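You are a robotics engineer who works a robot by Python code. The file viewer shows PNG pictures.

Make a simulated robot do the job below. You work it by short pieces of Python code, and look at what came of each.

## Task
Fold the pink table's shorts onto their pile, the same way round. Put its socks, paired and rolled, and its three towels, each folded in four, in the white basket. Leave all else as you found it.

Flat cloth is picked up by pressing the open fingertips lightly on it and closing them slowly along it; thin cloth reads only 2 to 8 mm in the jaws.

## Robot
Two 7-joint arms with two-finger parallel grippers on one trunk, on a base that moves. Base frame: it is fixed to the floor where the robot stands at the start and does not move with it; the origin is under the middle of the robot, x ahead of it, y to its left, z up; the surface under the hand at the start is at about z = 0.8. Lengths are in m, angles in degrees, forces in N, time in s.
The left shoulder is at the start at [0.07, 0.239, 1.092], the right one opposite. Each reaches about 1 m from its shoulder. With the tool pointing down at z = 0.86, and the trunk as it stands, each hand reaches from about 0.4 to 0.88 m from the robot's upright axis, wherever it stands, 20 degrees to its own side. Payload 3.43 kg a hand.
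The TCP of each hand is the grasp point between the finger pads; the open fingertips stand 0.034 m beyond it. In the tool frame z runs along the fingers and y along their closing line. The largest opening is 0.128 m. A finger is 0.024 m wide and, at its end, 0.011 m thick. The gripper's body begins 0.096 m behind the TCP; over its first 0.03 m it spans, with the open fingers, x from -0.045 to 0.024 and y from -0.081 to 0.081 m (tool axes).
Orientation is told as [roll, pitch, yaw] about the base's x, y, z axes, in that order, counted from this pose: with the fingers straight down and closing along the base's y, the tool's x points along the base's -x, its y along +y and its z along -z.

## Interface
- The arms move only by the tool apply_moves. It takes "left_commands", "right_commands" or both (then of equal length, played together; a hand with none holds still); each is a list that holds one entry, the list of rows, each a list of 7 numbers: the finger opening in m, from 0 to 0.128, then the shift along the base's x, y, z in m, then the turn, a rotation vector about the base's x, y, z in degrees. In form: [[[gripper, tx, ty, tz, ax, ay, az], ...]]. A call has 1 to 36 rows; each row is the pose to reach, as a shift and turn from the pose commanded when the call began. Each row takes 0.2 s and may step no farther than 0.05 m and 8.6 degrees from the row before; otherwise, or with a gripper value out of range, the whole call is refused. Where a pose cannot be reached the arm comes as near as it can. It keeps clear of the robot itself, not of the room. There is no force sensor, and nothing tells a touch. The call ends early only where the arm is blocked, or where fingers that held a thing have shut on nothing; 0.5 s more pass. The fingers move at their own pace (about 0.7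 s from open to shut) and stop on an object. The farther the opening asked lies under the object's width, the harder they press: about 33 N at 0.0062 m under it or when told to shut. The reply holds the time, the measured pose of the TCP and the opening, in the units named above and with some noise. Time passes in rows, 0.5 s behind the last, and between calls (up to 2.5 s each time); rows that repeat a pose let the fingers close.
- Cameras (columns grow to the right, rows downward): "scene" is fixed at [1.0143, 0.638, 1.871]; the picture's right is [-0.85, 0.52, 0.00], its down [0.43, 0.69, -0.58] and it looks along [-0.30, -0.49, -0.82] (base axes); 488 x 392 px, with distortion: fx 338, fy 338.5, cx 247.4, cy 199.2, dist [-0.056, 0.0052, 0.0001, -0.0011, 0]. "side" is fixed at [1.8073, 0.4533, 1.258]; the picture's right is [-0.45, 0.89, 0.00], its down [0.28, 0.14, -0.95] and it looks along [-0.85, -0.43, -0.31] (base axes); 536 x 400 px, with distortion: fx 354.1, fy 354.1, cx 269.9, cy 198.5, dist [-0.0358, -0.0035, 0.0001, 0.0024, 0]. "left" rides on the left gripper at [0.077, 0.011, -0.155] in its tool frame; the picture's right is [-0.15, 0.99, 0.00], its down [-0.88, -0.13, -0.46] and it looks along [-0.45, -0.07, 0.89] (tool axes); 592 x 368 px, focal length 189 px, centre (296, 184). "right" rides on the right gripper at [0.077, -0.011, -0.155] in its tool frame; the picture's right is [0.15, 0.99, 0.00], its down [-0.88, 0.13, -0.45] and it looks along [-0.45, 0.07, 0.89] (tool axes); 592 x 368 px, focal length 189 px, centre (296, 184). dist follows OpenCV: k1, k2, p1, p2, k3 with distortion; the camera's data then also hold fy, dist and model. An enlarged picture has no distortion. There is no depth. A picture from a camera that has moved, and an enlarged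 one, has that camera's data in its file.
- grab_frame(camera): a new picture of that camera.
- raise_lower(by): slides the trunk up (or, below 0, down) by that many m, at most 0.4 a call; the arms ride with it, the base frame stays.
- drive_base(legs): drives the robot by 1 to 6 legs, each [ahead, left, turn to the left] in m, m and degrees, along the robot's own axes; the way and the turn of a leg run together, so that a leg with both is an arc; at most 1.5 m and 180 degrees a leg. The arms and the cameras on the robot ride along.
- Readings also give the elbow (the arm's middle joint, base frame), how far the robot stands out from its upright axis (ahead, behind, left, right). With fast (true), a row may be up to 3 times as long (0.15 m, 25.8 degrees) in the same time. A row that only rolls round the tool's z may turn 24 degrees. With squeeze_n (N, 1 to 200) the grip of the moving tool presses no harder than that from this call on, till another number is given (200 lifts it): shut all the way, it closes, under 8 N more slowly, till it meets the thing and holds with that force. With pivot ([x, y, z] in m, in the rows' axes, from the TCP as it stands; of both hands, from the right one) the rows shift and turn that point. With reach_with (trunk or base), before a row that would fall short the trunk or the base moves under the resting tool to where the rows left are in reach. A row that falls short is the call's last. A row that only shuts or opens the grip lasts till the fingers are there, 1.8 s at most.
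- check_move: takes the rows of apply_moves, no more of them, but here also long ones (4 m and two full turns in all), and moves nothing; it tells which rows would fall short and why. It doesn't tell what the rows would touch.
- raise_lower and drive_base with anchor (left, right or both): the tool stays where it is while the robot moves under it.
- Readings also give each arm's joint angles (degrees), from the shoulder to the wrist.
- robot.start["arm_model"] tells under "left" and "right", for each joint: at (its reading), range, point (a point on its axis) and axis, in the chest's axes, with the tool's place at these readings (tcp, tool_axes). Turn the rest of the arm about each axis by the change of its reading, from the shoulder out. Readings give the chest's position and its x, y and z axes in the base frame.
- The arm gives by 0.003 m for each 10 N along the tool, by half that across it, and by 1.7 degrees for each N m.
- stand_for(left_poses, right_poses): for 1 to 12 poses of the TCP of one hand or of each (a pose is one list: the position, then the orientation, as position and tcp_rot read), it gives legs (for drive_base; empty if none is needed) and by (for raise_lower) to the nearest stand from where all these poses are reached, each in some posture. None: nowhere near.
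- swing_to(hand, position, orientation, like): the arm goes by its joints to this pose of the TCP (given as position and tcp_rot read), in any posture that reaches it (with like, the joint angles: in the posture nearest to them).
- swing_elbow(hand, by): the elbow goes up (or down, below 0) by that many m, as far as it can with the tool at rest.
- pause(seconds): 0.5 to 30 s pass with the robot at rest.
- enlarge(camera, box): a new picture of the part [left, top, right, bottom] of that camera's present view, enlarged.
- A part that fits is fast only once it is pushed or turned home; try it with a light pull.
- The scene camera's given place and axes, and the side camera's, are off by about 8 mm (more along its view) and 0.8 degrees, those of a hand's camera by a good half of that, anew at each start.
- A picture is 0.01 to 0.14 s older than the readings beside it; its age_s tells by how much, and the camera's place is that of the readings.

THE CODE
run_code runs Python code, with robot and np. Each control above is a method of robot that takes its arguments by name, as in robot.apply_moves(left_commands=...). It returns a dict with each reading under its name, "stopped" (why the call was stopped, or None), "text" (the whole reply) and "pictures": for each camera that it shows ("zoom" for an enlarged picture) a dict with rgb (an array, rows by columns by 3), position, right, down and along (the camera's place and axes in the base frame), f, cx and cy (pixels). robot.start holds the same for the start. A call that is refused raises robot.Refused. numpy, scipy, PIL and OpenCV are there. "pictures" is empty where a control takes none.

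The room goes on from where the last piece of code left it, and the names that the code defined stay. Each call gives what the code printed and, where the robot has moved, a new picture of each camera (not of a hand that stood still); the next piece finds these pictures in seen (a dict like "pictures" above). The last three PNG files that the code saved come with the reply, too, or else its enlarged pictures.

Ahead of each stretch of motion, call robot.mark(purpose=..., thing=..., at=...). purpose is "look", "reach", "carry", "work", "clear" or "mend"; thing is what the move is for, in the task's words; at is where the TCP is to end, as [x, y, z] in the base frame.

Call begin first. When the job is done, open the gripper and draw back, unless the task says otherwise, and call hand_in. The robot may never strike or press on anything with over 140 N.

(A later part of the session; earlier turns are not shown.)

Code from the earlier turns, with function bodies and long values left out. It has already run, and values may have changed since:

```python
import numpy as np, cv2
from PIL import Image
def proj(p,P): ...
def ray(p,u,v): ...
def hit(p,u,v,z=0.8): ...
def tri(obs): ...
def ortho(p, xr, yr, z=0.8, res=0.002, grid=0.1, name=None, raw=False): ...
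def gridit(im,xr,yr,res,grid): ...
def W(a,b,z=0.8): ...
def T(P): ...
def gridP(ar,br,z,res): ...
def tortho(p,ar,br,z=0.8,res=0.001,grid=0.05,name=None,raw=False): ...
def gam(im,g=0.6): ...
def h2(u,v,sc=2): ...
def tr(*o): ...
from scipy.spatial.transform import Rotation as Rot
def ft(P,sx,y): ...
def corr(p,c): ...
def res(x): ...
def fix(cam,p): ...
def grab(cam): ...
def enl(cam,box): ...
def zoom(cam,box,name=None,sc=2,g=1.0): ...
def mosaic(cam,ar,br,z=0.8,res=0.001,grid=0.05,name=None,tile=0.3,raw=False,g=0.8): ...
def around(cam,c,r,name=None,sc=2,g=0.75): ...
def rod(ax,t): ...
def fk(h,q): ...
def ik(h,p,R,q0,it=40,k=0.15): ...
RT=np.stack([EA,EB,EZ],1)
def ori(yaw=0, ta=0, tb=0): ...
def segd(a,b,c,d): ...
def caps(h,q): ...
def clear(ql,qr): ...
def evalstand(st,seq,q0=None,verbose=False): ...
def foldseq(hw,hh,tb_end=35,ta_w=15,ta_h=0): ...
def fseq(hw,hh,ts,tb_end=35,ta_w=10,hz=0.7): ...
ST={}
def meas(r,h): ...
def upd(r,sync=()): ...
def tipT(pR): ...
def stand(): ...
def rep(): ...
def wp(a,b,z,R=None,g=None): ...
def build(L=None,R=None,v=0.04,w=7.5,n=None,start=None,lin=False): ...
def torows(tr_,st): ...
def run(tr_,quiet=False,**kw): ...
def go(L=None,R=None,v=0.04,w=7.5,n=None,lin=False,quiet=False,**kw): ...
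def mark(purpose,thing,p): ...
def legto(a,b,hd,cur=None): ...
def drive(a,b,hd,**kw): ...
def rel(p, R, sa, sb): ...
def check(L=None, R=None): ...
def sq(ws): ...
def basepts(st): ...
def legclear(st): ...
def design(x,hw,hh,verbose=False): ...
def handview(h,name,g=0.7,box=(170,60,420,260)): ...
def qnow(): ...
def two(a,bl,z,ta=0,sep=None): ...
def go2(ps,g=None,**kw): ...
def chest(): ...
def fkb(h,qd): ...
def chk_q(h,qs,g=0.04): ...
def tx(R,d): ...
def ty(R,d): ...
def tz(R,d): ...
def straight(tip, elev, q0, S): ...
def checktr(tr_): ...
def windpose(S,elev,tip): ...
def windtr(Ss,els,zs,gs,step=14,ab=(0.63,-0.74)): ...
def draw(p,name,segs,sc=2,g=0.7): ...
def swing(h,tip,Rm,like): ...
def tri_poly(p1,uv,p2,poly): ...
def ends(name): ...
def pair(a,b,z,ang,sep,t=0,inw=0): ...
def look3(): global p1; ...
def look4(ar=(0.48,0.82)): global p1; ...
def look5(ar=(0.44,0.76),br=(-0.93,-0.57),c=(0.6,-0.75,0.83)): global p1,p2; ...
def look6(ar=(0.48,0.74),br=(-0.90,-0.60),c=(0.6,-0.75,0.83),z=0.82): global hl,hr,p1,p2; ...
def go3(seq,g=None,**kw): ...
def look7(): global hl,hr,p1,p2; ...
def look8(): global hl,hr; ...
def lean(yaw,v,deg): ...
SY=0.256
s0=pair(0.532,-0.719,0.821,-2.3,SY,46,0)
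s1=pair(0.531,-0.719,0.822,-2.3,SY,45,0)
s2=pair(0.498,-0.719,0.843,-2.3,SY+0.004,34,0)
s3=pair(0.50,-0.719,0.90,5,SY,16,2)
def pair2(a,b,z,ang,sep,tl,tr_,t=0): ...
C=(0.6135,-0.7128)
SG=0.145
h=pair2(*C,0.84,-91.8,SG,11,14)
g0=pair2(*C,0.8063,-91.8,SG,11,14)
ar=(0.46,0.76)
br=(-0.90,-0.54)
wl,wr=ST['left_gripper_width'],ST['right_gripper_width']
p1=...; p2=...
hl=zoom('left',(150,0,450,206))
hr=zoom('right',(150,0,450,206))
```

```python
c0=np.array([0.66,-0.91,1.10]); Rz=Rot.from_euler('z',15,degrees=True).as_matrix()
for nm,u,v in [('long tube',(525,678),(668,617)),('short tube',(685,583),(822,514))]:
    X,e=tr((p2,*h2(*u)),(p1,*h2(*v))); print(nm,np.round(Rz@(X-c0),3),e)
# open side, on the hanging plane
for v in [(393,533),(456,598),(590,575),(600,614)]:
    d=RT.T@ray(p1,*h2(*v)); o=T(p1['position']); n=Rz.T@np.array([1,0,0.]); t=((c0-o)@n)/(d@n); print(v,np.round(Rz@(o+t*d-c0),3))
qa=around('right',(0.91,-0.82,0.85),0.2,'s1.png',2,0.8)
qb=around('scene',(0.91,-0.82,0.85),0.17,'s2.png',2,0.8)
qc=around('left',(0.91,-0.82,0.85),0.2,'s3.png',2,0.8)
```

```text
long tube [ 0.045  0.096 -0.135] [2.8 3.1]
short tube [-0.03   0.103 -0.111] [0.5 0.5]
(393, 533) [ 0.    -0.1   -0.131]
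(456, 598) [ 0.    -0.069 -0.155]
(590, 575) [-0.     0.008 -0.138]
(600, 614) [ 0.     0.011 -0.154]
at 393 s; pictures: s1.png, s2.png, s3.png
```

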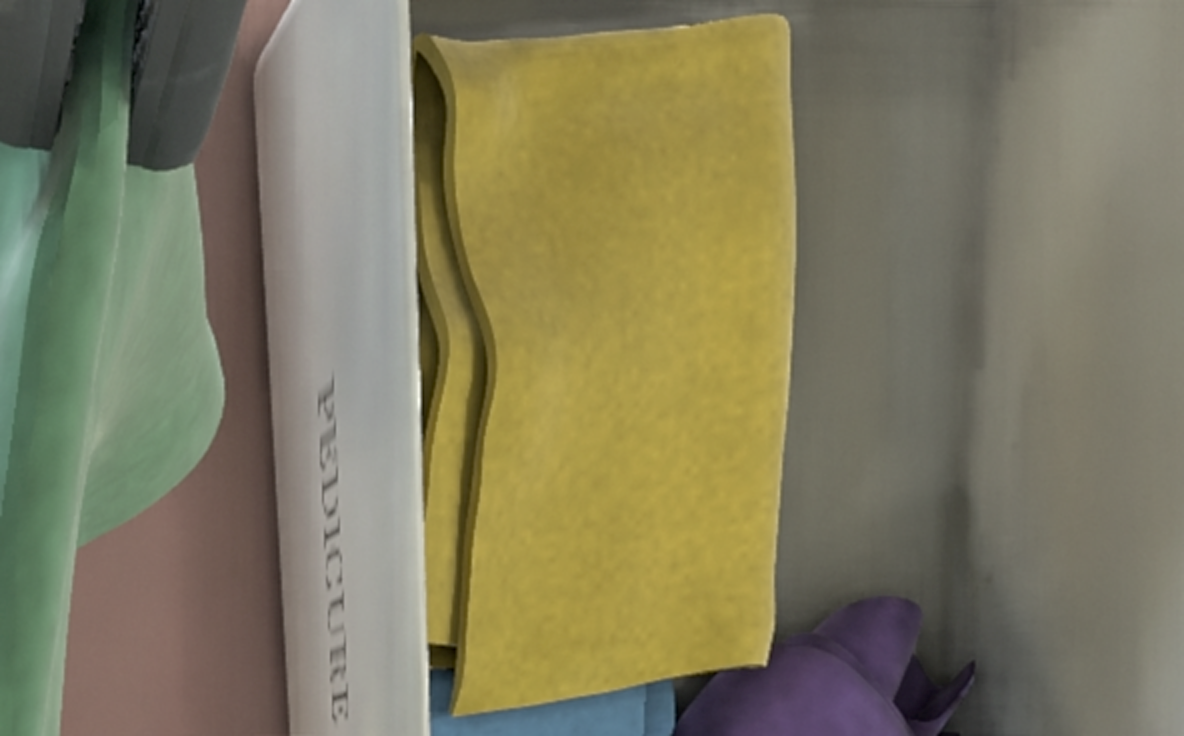

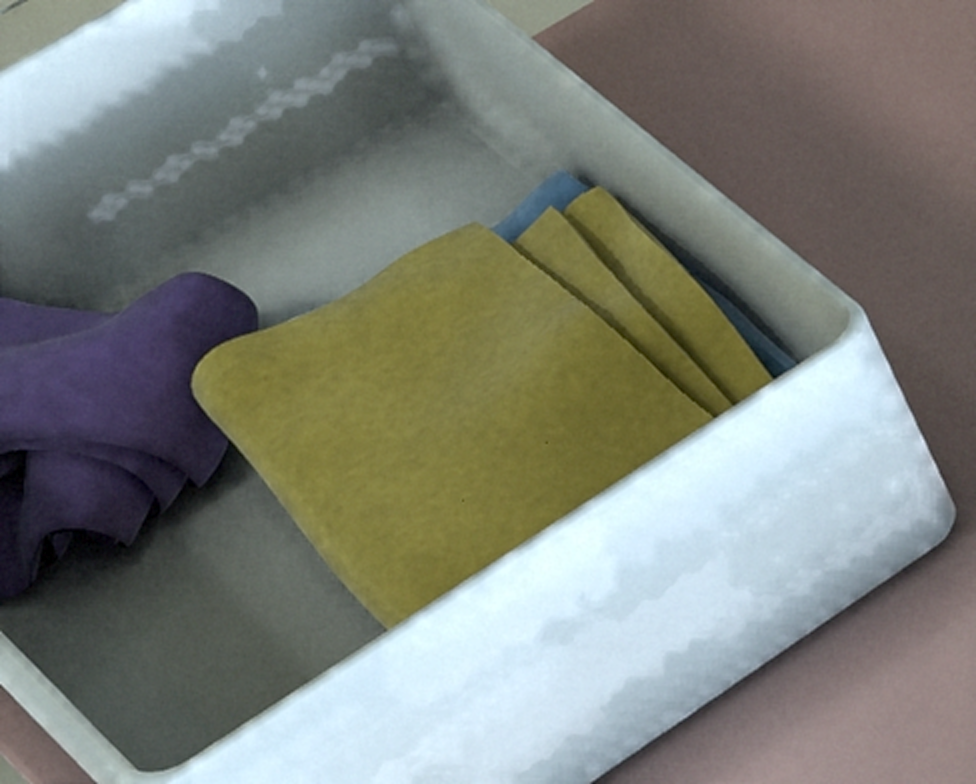

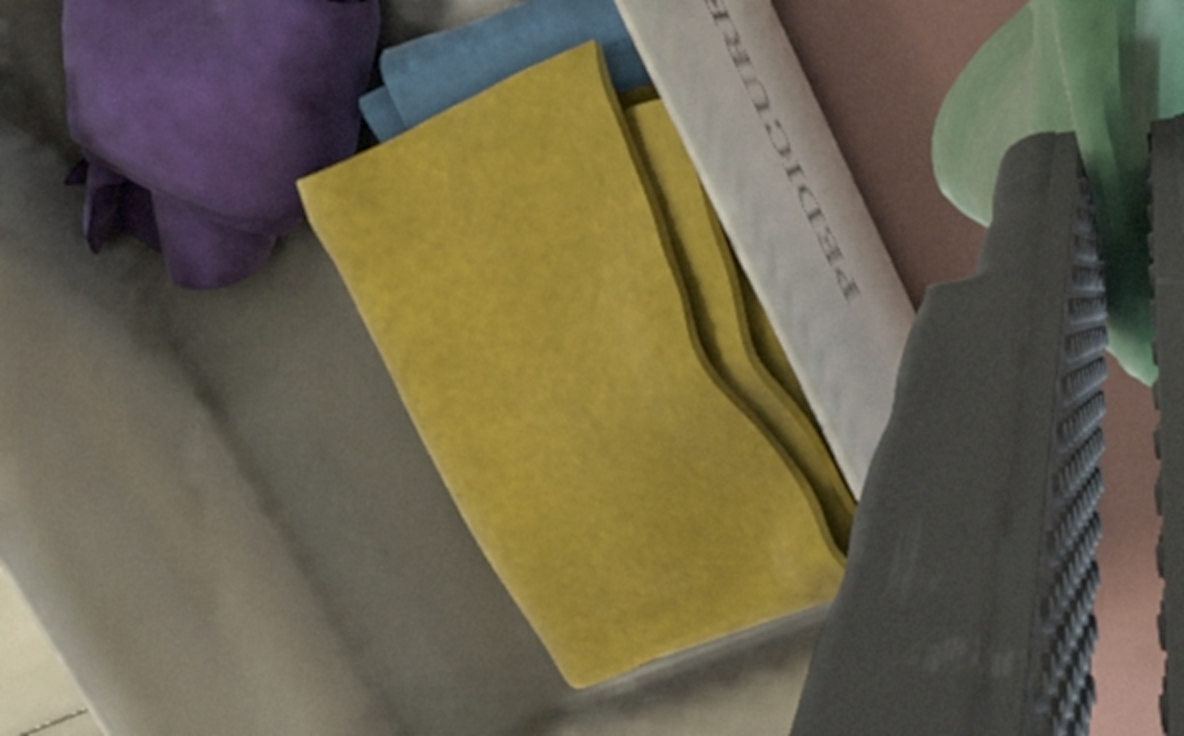

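```python
print('top near right',tr((qa,*h2(455,714)),(qb,*h2(478,223)),(qc,*h2(595,42))))
print('far right',tr((qa,*h2(766,666)),(qb,*h2(197,372)),(qc,*h2(298,181))))
print('far left',tr((qa,*h2(782,15)),(qc,*h2(577,686))))
print('hump',tri_poly(qa,(494,350),qb,[(492,232),(560,285),(640,352),(714,415)]))
print('third layer near right',tr((qb,*h2(598,186)),(qa,*h2(400,645))))
print('blue far right',tr((qa,*h2(660,684)),(qc,*h2(362,98))))
```

```text
top near right (array([ 0.8631, -0.9202,  0.8392]), array([3.4, 2.3, 2.5]))
far right (array([ 0.9764, -0.9182,  0.8483]), array([3.1, 2.3, 2.3]))
far left (array([ 1.0084, -0.7016,  0.8025]), array([1.4, 1.1]))
hump (array([ 0.8662, -0.8139,  0.8648]), 0.5)
third layer near right (array([ 0.8301, -0.8939,  0.8526]), array([12. , 11.9]))
blue far right (array([ 0.9037, -0.9241,  0.9009]), array([4.5, 4.8]))
at 393 s; pictures: none, as the robot has not moved
```

```python
B=-0.816
def pz(x,dz): 
    x=dict(x); x['left']=(x['left'][0]+[0,0,dz],x['left'][1]); return x
mark('carry','green towel',(0.985,B+SG/2,0.872))
drive(0.195,-0.71,-2)
seq=[pz(pair(0.855,B,1.06,0,SG,-5,13),-0.004),pz(pair(0.843,B,1.022,0,SG,-10,13),-0.010),pz(pair(0.858,B,0.995,0,SG,-10,13),-0.012),pz(pair(0.895,B,0.972,0,SG,-7,13),-0.010),pz(pair(0.935,B,0.94,0,SG,-4,13),-0.008),pz(pair(0.965,B,0.905,0,SG,-1,13),-0.006),pz(pair(0.982,B,0.876,0,SG,0,13),-0.005)]
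go3(seq,v=[0.025,0.018,0.016,0.022,0.026,0.024,0.018])
def look8(z=0.86):
    global hl,hr
    hl=zoom('left',(200,0,500,220)); hr=zoom('right',(110,0,410,220))
    ar=(0.80,1.06);br=(-0.97,-0.67)
    Image.fromarray(gam(np.hstack([tortho(hl,ar,br,z,0.0005),tortho(hr,ar,br,z,0.0005)]),0.7)).save('s1.png')
look8()
p1=around('side',(0.92,-0.81,0.89),0.18,'s2.png',2,0.9)
```

```text
left tip [ 0.8783 -0.7221  1.0987] cmd [ 0.8783 -0.7221  1.0987] w 0.0082 dir [ 0.06 -0.23 -0.97] q [125, 14, -110, 69, -50, 80, -40]
right tip [ 0.8736 -0.8663  1.0988] cmd [ 0.8736 -0.8663  1.0988] w 0.0083 dir [ 0.07  0.22 -0.97] q [107, 28, -75, 75, -75, 103, -37]
t 395.5 stand [ 0.196 -0.71  -1.6  ] chest z 1.0909 stopped None
left tip [ 0.9819 -0.7441  0.8711] cmd [ 0.982  -0.7435  0.871 ] w 0.008 dir [-0.01 -0.23 -0.97] q [102, 2, -114, 43, -54, 75, -54]
right tip [ 0.9814 -0.8882  0.876 ] cmd [ 0.982  -0.8885  0.876 ] w 0.0082 dir [-0.01  0.22 -0.97] q [93, 20, -88, 51, -78, 88, -61]
t 399.6 stand [ 0.196 -0.71  -1.6  ] chest z 1.0907 stopped None
at 400 s; pictures: scene, right, left, side, s1.png, s2.png
```

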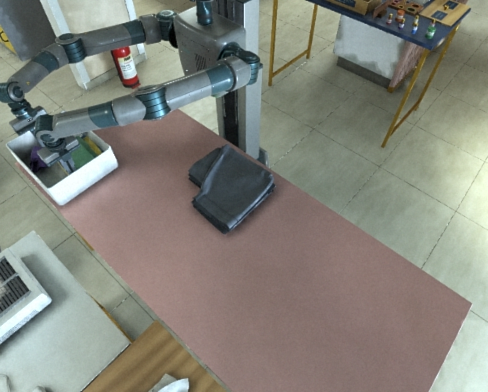

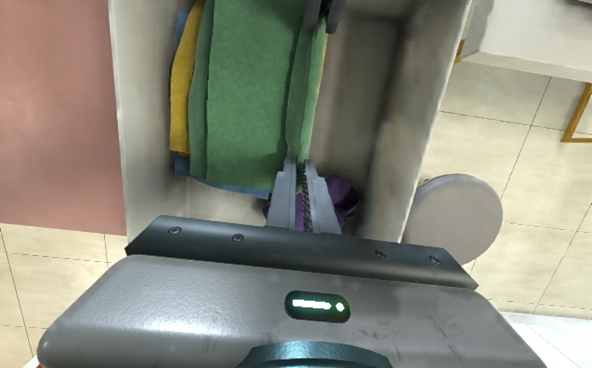

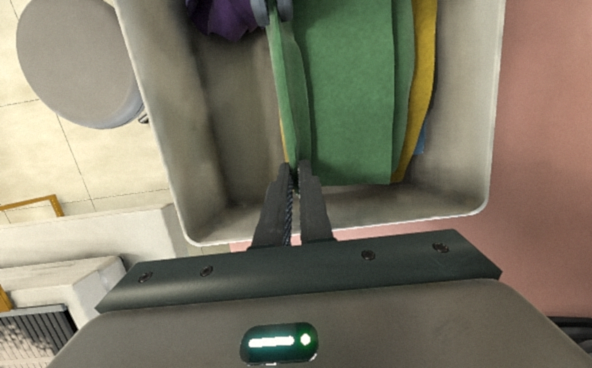

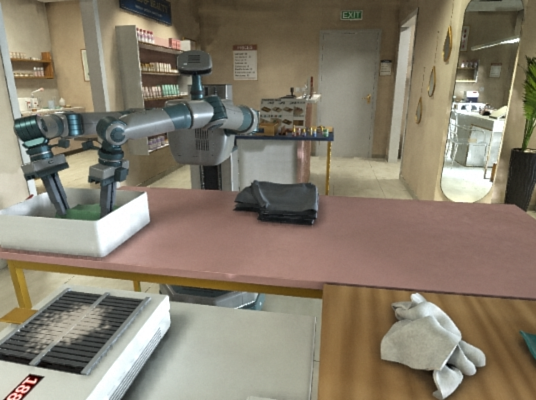

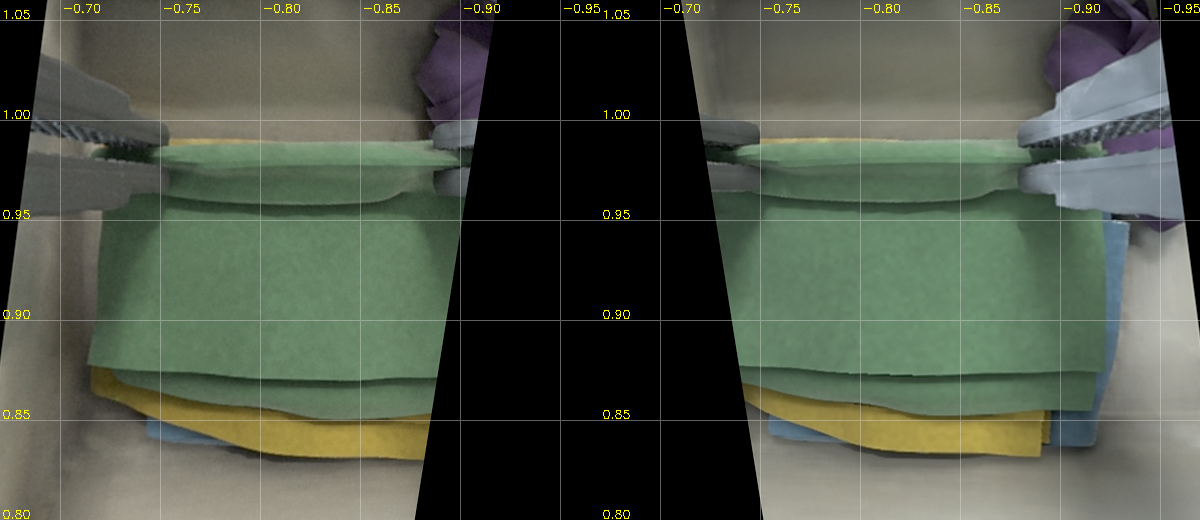

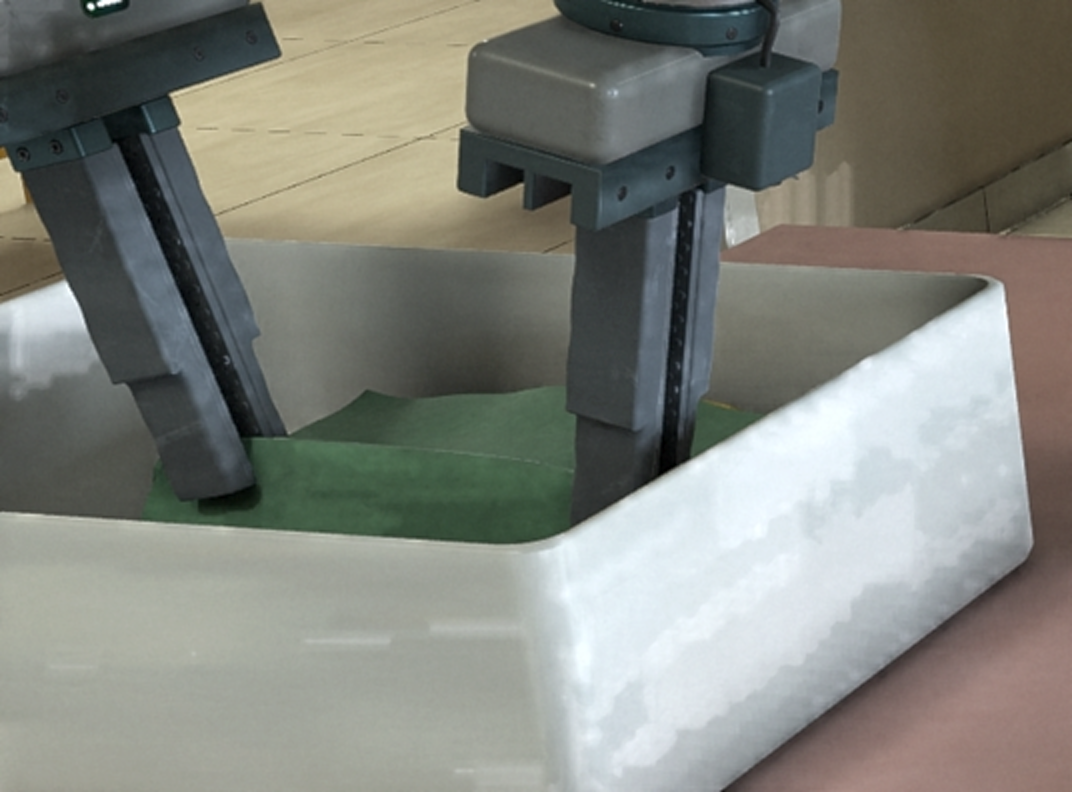

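```python
q=zoom('right',(160,130,300,215),'s1.png',2,0.6)
q=zoom('left',(320,125,450,205),'s2.png',2,0.6)
q=around('scene',(0.87,-0.86,0.86),0.09,'s3.png',2,0.6)
```

```text
at 400 s; pictures: s1.png, s2.png, s3.png
```

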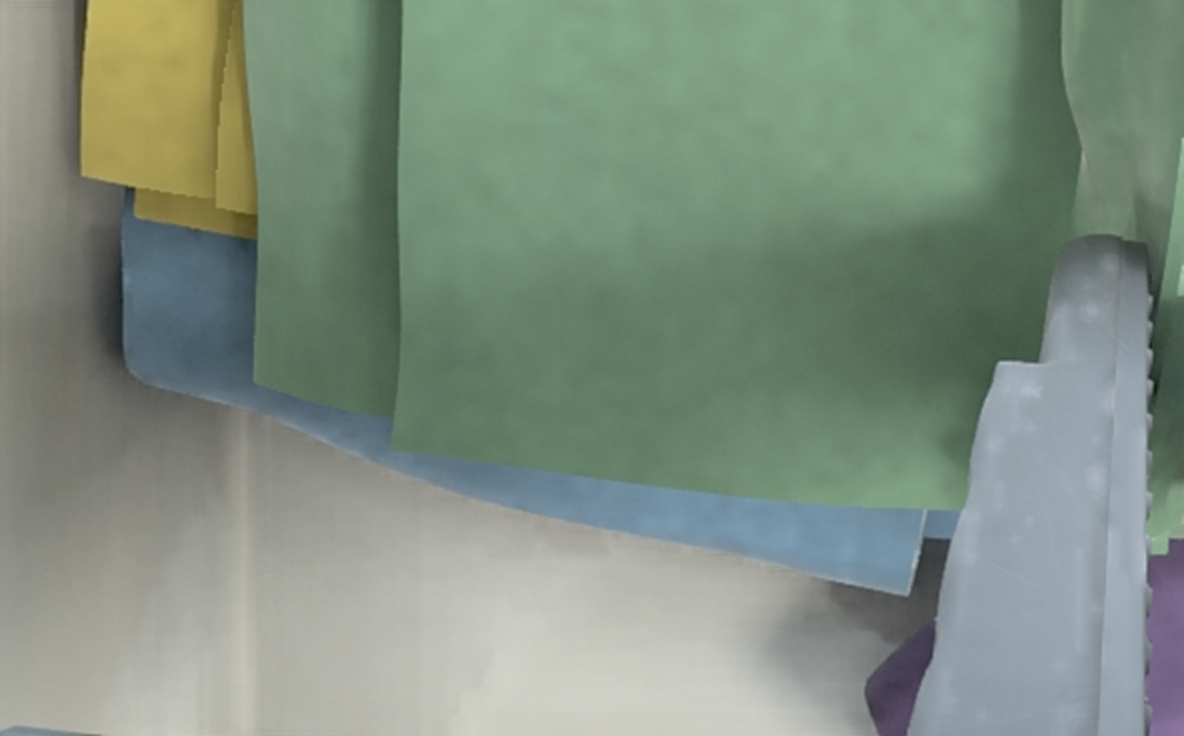

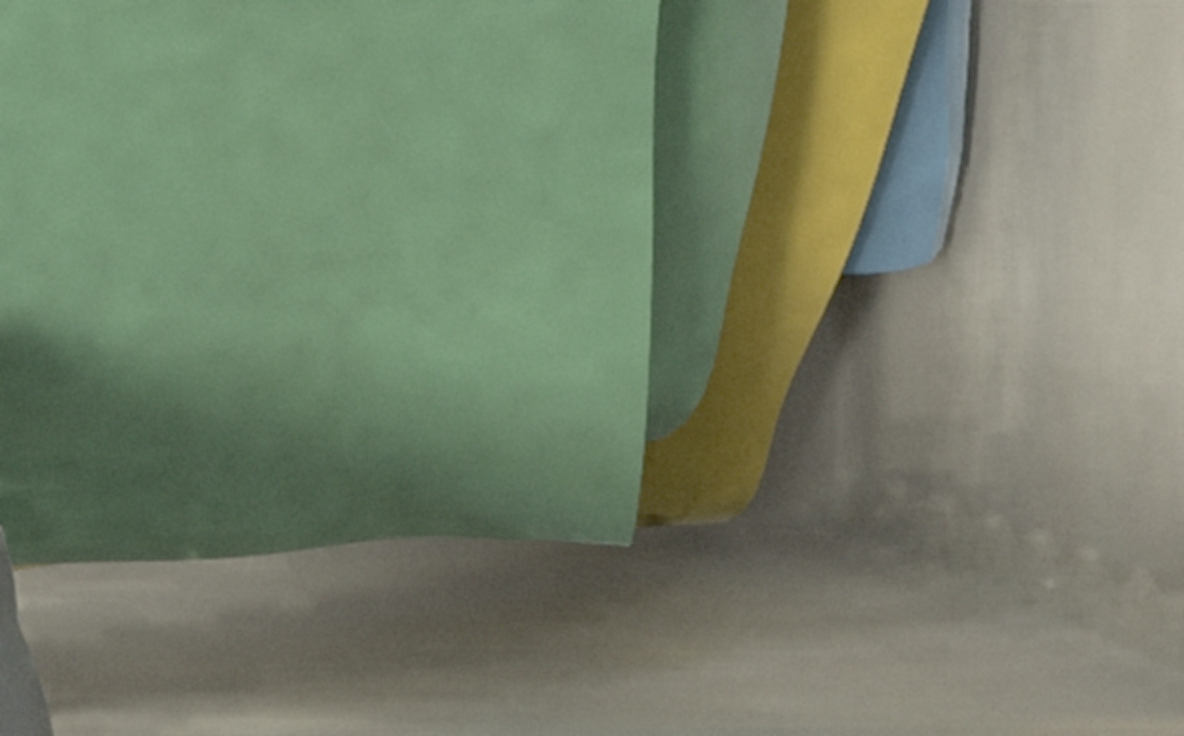

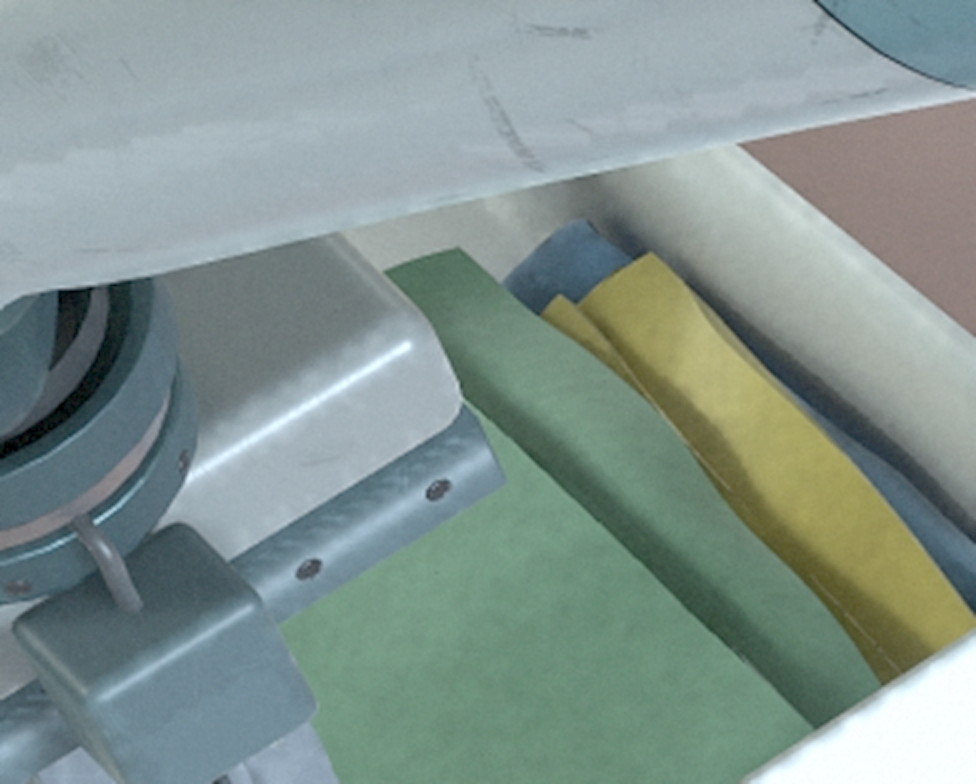

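```python
x=pz(pair(0.97,B,0.869,-2,SG,0,13),-0.005)
mark('carry','green towel',x['left'][0])
go3([x],v=0.008,quiet=True)
seq=[pz(pair(0.979,B,0.872,-1.5,SG,0,13),-0.005),pair(0.982,B,0.905,-1,0.158,1,12),pair(0.90,-0.82,1.0,0,0.26,4,7)]
mark('clear','green towel',seq[-1]['left'][0])
go3(seq,[0.038,0.042,0.05],v=[0.02,0.025,0.04],n=[3,None,None])
hl=zoom('left',(160,0,440,200)); hr=zoom('right',(160,0,440,200))
ar=(0.78,1.10);br=(-1.05,-0.67)
Image.fromarray(gam(np.hstack([tortho(hl,ar,br,0.86,0.0006),tortho(hr,ar,br,0.86,0.0006)]),0.7)).save('s1.png')
p2=around('scene',(0.93,-0.86,0.85),0.2,'s2.png',2,0.8)
p1=around('side',(0.92,-0.85,0.87),0.18,'s3.png',2,0.8)
```

```text
left tip [ 0.8976 -0.6903  1.0012] cmd [ 0.9  -0.69  1.  ] w 0.0499 dir [ 0.07 -0.12 -0.99] q [121, 14, -116, 74, -55, 75, -38]
right tip [ 0.8978 -0.9495  1.0016] cmd [ 0.9  -0.95  1.  ] w 0.0502 dir [ 0.07  0.12 -0.99] q [106, 35, -88, 77, -77, 95, -47]
t 404.5 stand [ 0.196 -0.71  -1.6  ] chest z 1.0908 stopped None
at 405 s; pictures: scene, right, left, side, s1.png, s2.png, s3.png
```

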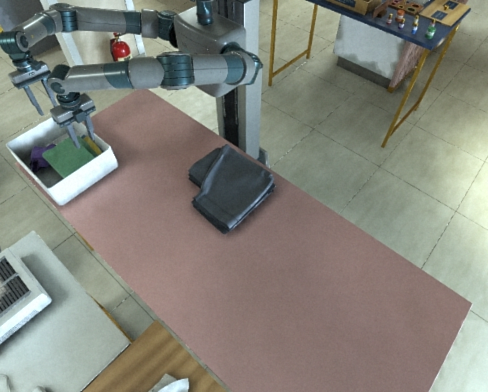

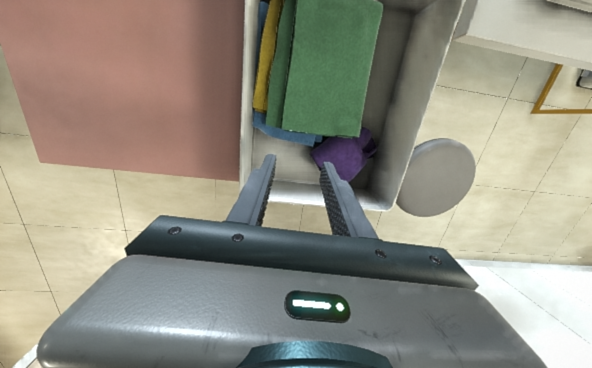

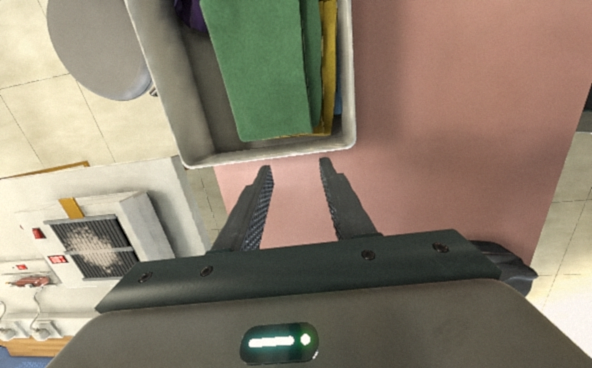

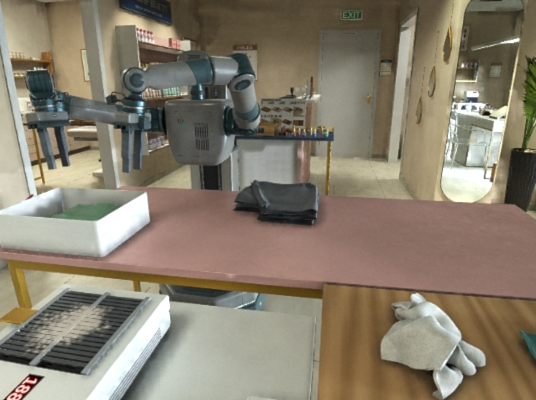

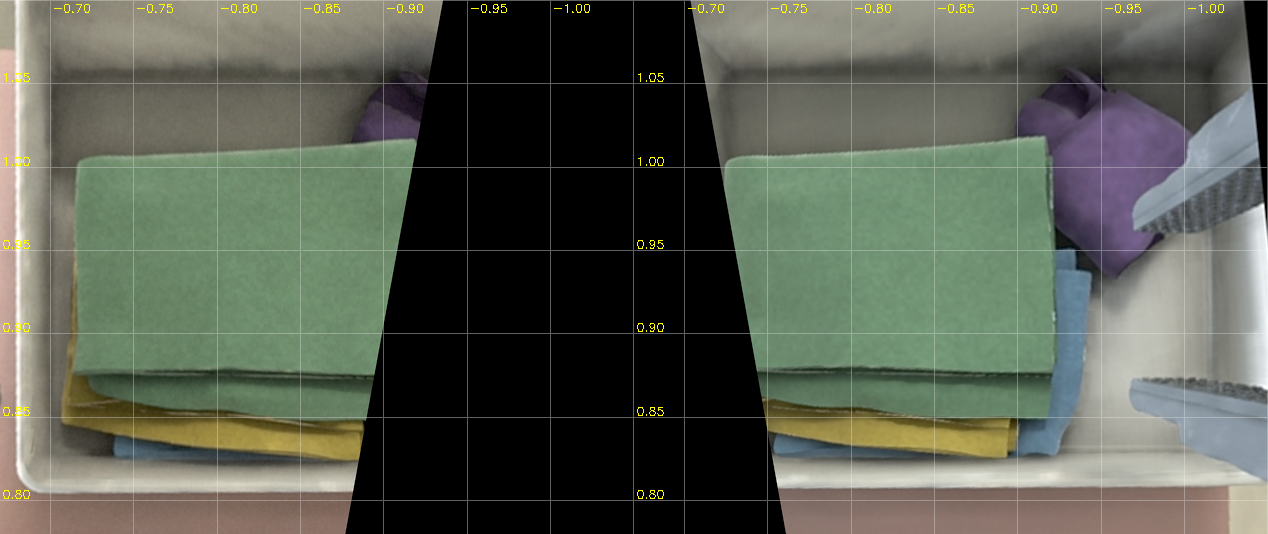

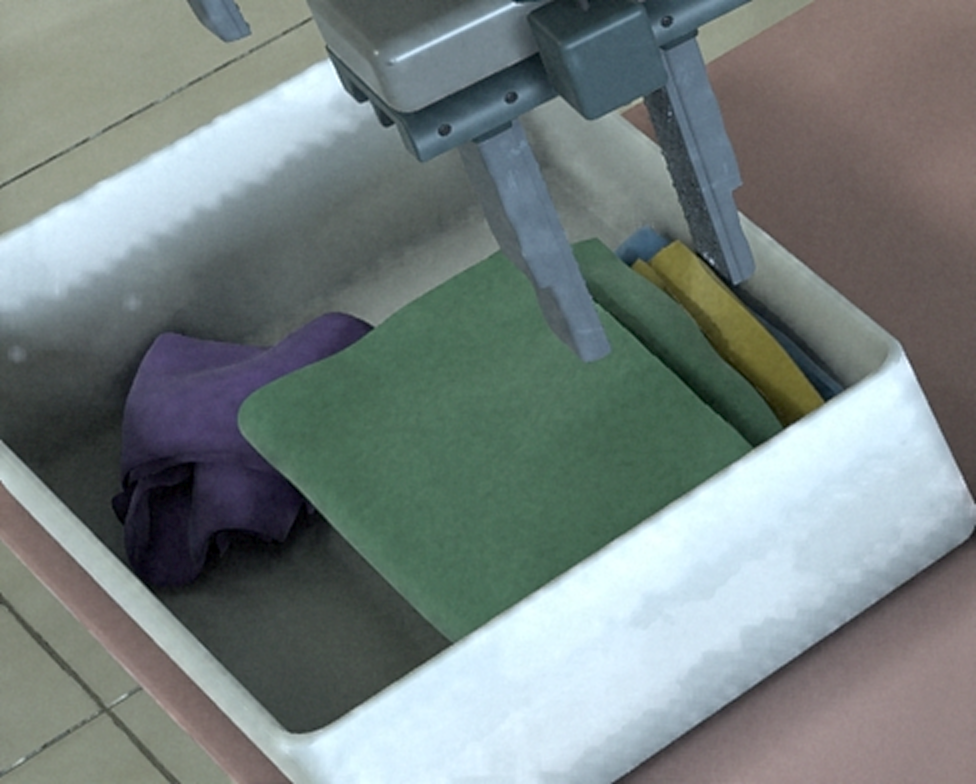

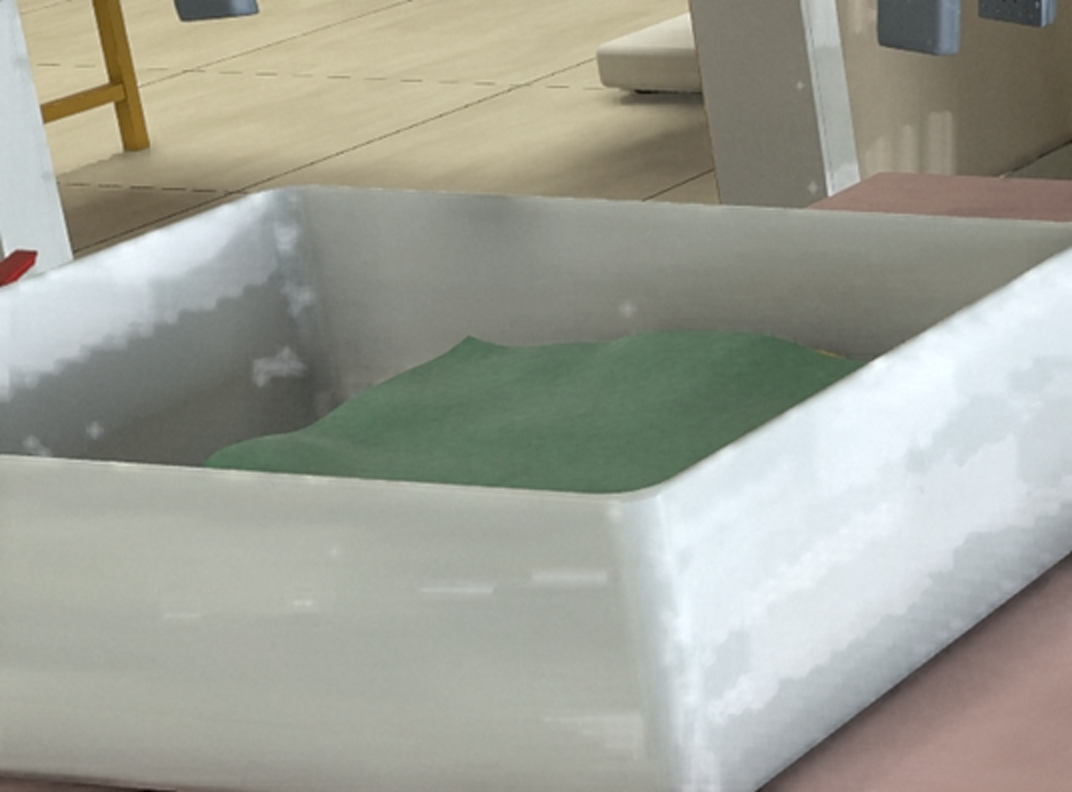

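```python
q=around('right',(1.0,-0.965,0.83),0.09,'s1.png',2,0.55)
q=around('scene',(1.01,-0.96,0.83),0.09,'s2.png',2,0.55)
a=robot.start['pictures']['scene']['rgb']; b=grab('scene')['rgb']; c=robot.start['pictures']['side']['rgb']; d=grab('side')['rgb']
top=np.hstack([a,b]); bot=np.hstack([c,d]); w=max(top.shape[1],bot.shape[1])
pad=lambda x: np.pad(x,((0,0),(0,w-x.shape[1]),(0,0)))
Image.fromarray(cv2.resize(np.vstack([pad(top),pad(bot)]),None,fx=1.4,fy=1.4,interpolation=cv2.INTER_CUBIC)).save('s3.png')
```

```text
at 405 s; pictures: s1.png, s2.png, s3.png
```

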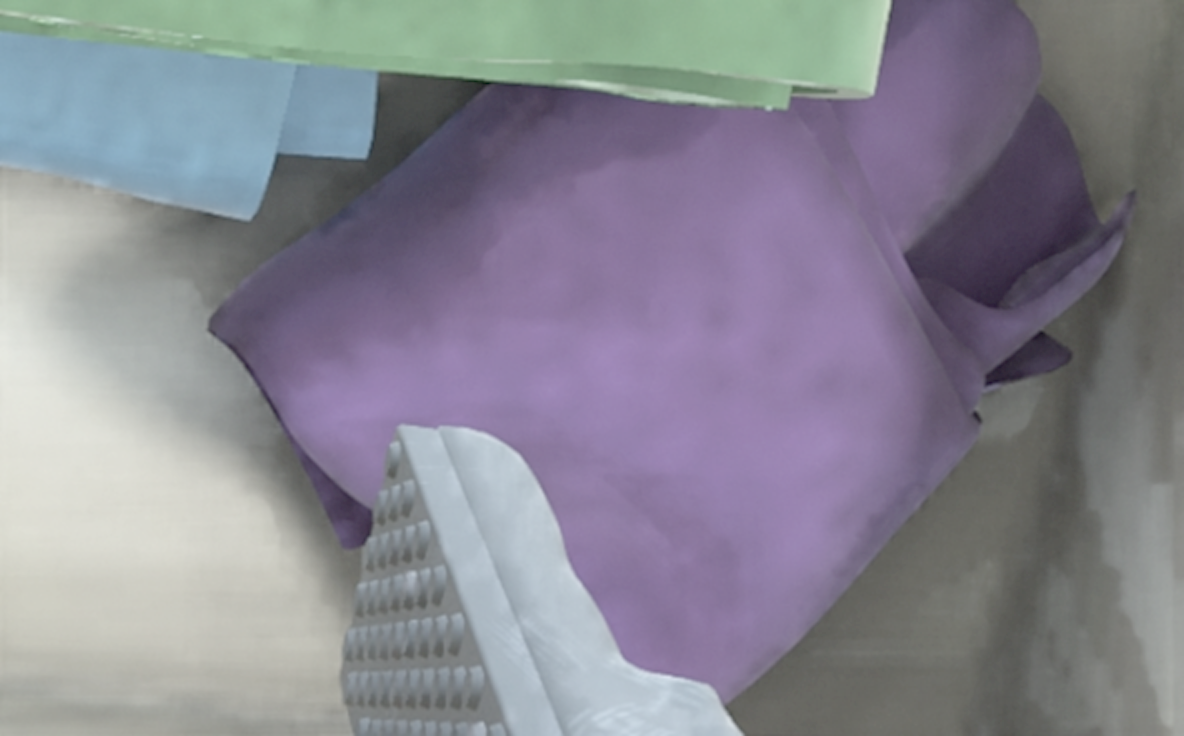

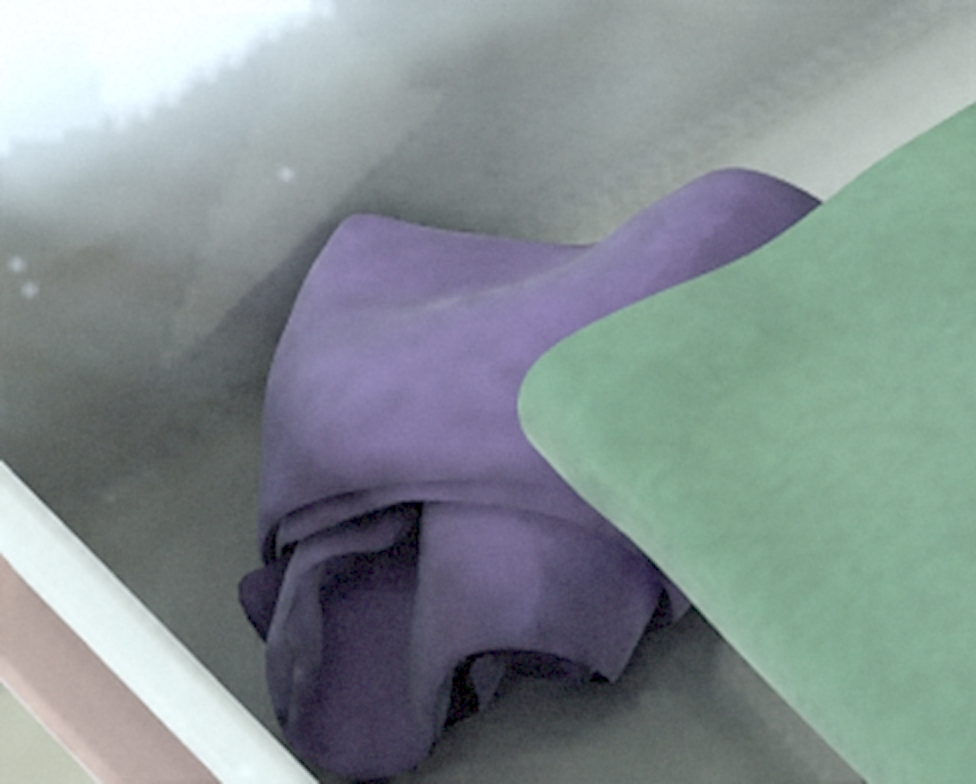

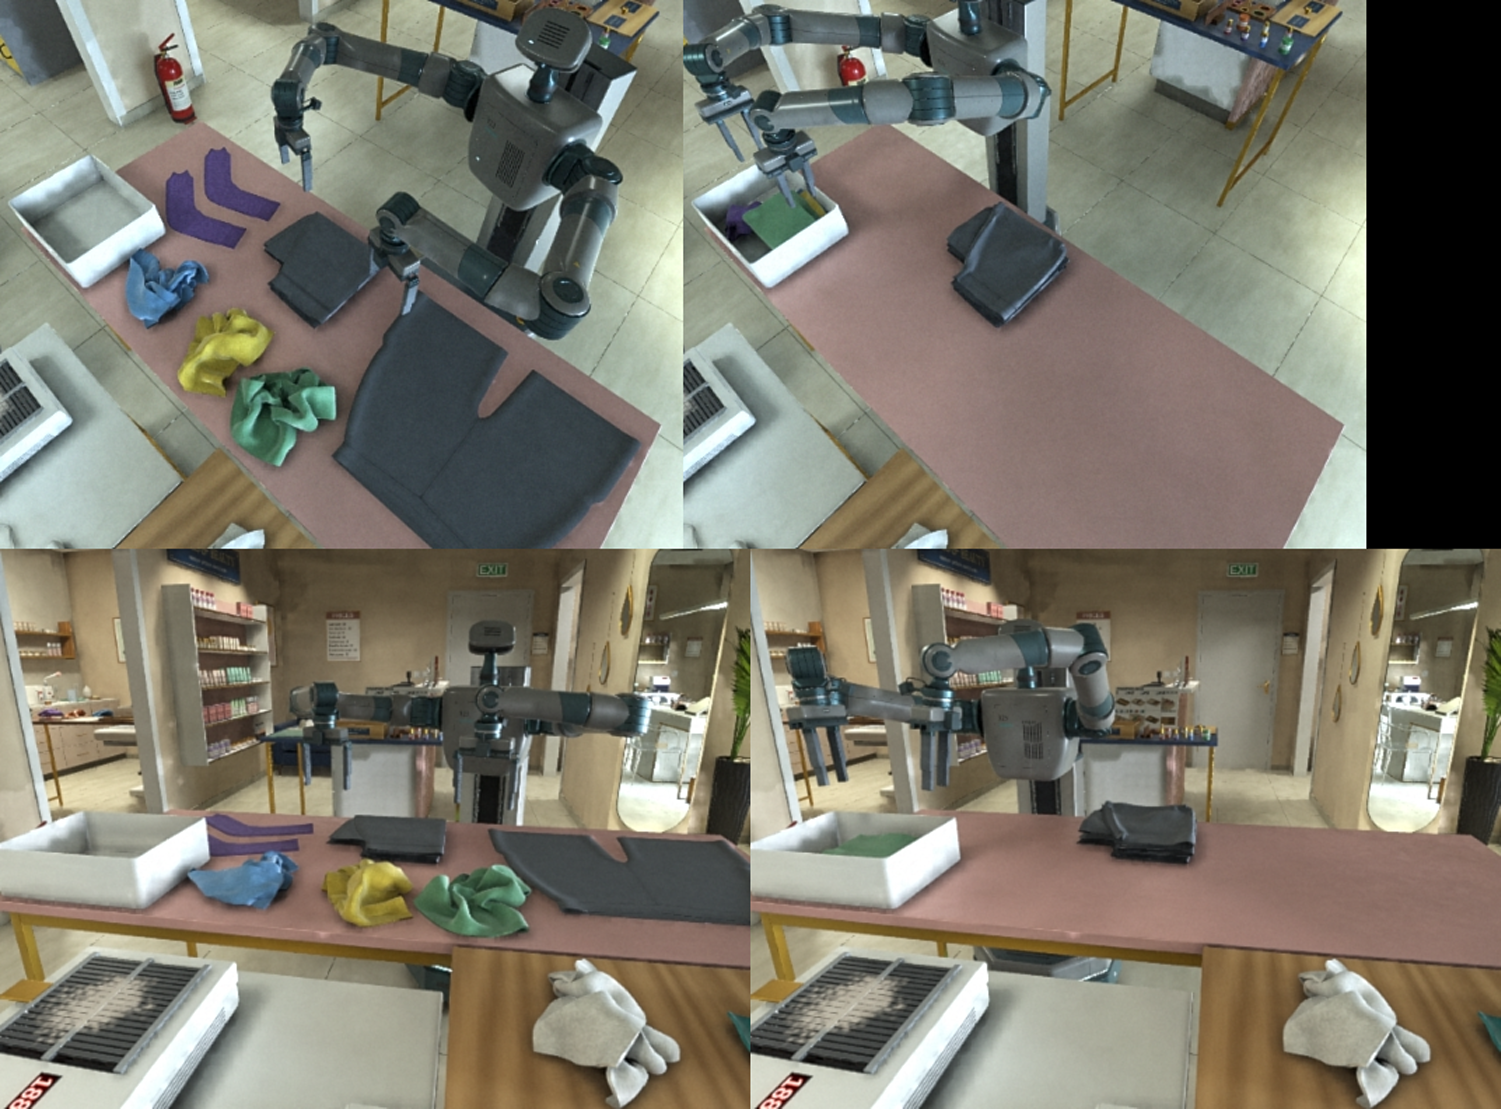

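```python
x=pair(0.70,-0.74,1.04,0,0.42,6,2)
mark('clear','white basket',x['left'][0])
go3([x],0.08,v=0.04)
q=around('scene',(0.93,-0.86,0.85),0.24,'s1.png',2,0.8)
q=around('scene',(0.60,-0.28,0.84),0.26,'s2.png',2,0.55)
q=around('side',(0.62,-0.28,0.84),0.22,'s3.png',2,0.55)
```

```text
left tip [ 0.6976 -0.5293  1.0408] cmd [ 0.7  -0.53  1.04] w 0.08 dir [ 0.1  -0.03 -0.99] q [142, 40, -121, 119, -58, 75, -23]
right tip [ 0.6981 -0.9496  1.041 ] cmd [ 0.7  -0.95  1.04] w 0.0802 dir [ 0.11  0.03 -0.99] q [115, 48, -85, 117, -70, 99, -20]
t 407.2 stand [ 0.196 -0.71  -1.6  ] chest z 1.0911 stopped None
at 407 s; pictures: scene, right, left, side, s1.png, s2.png, s3.png
```

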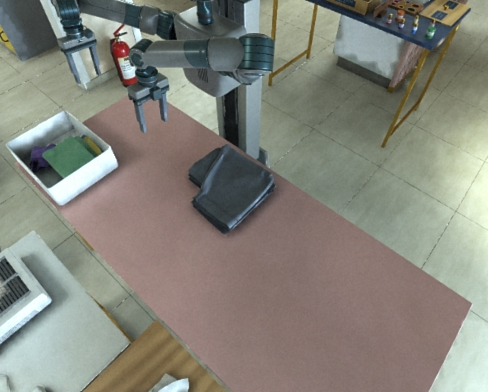

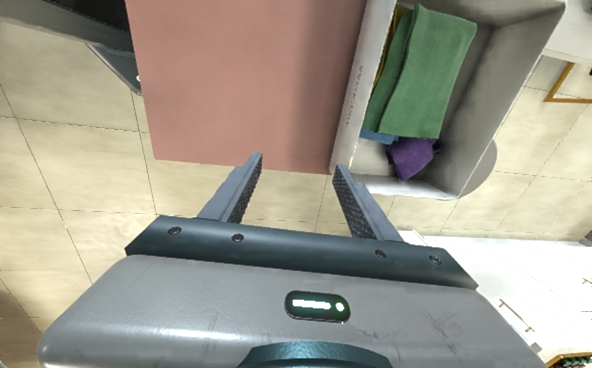

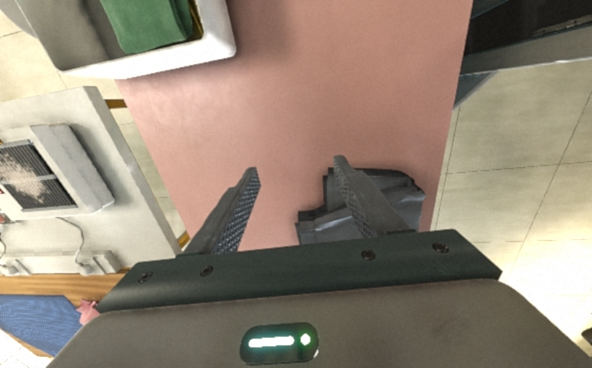

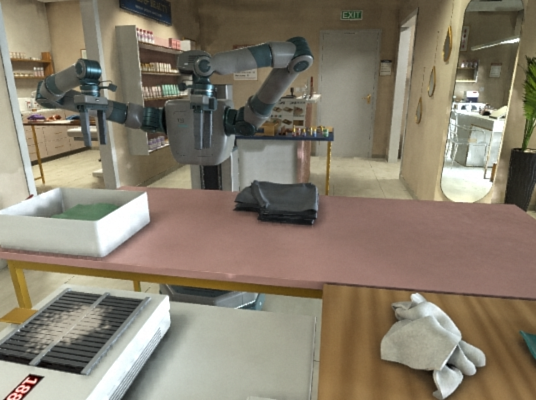

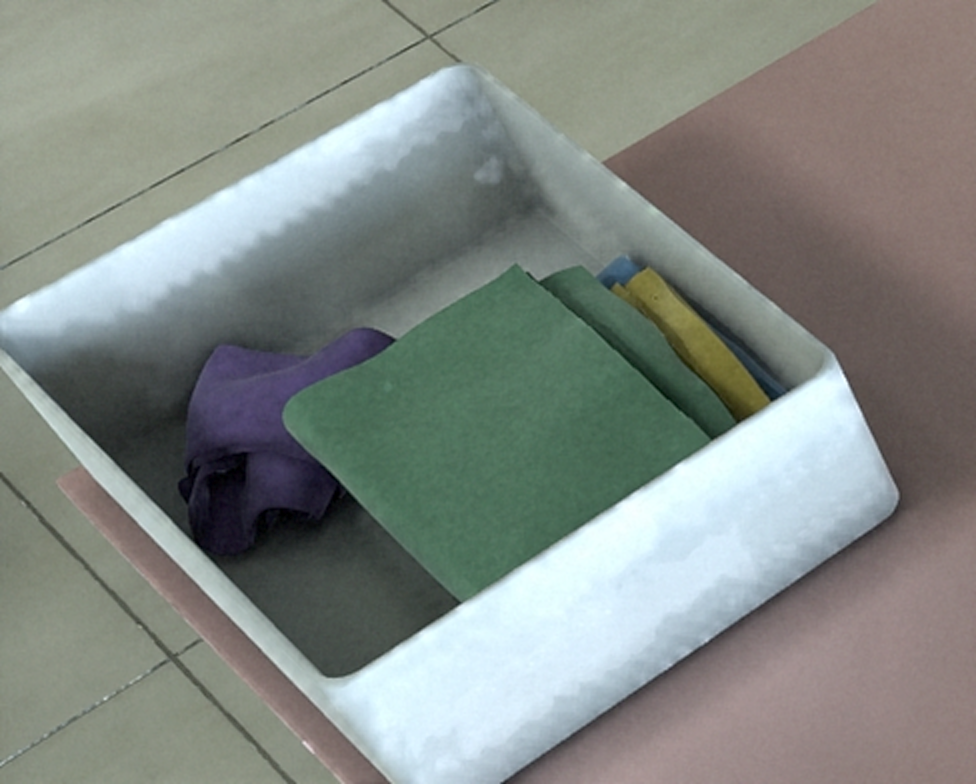

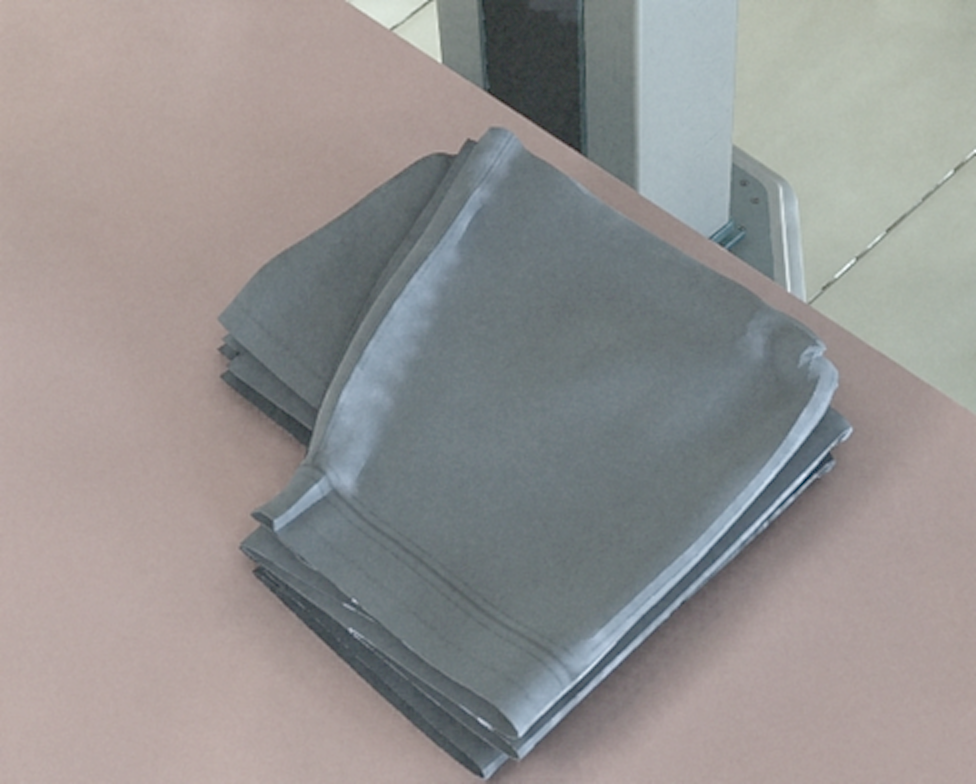

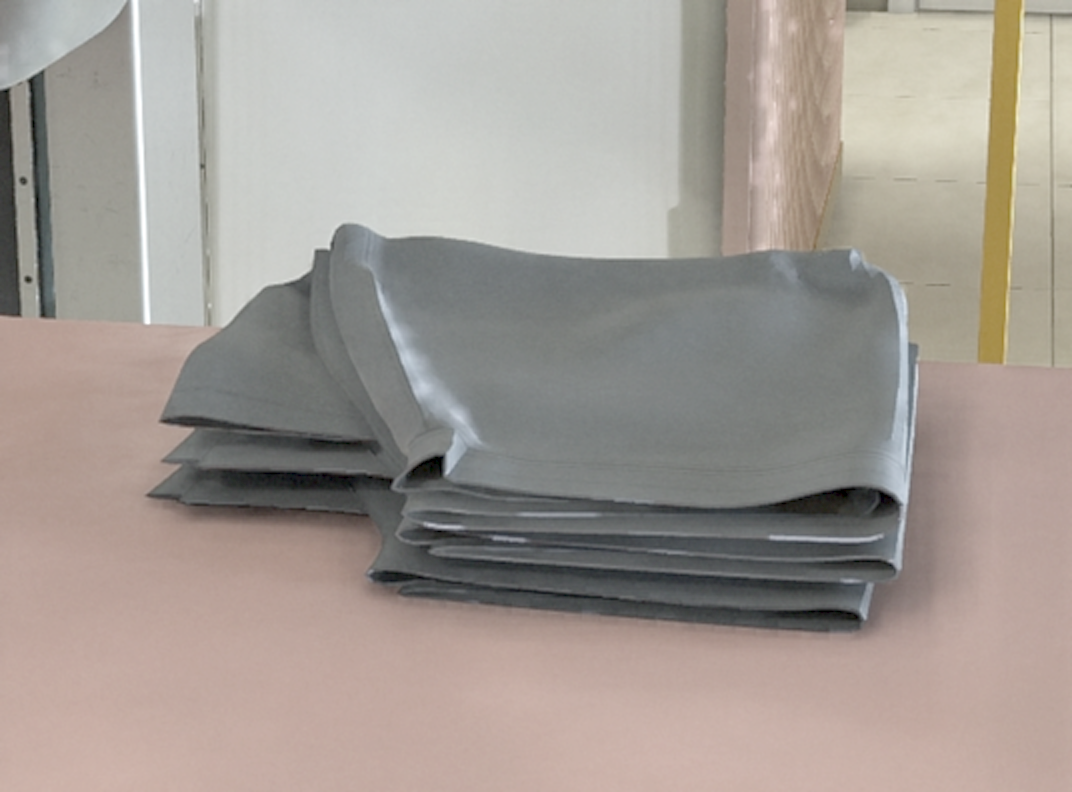

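Request:
hand_in()

```text
Handed in.
```

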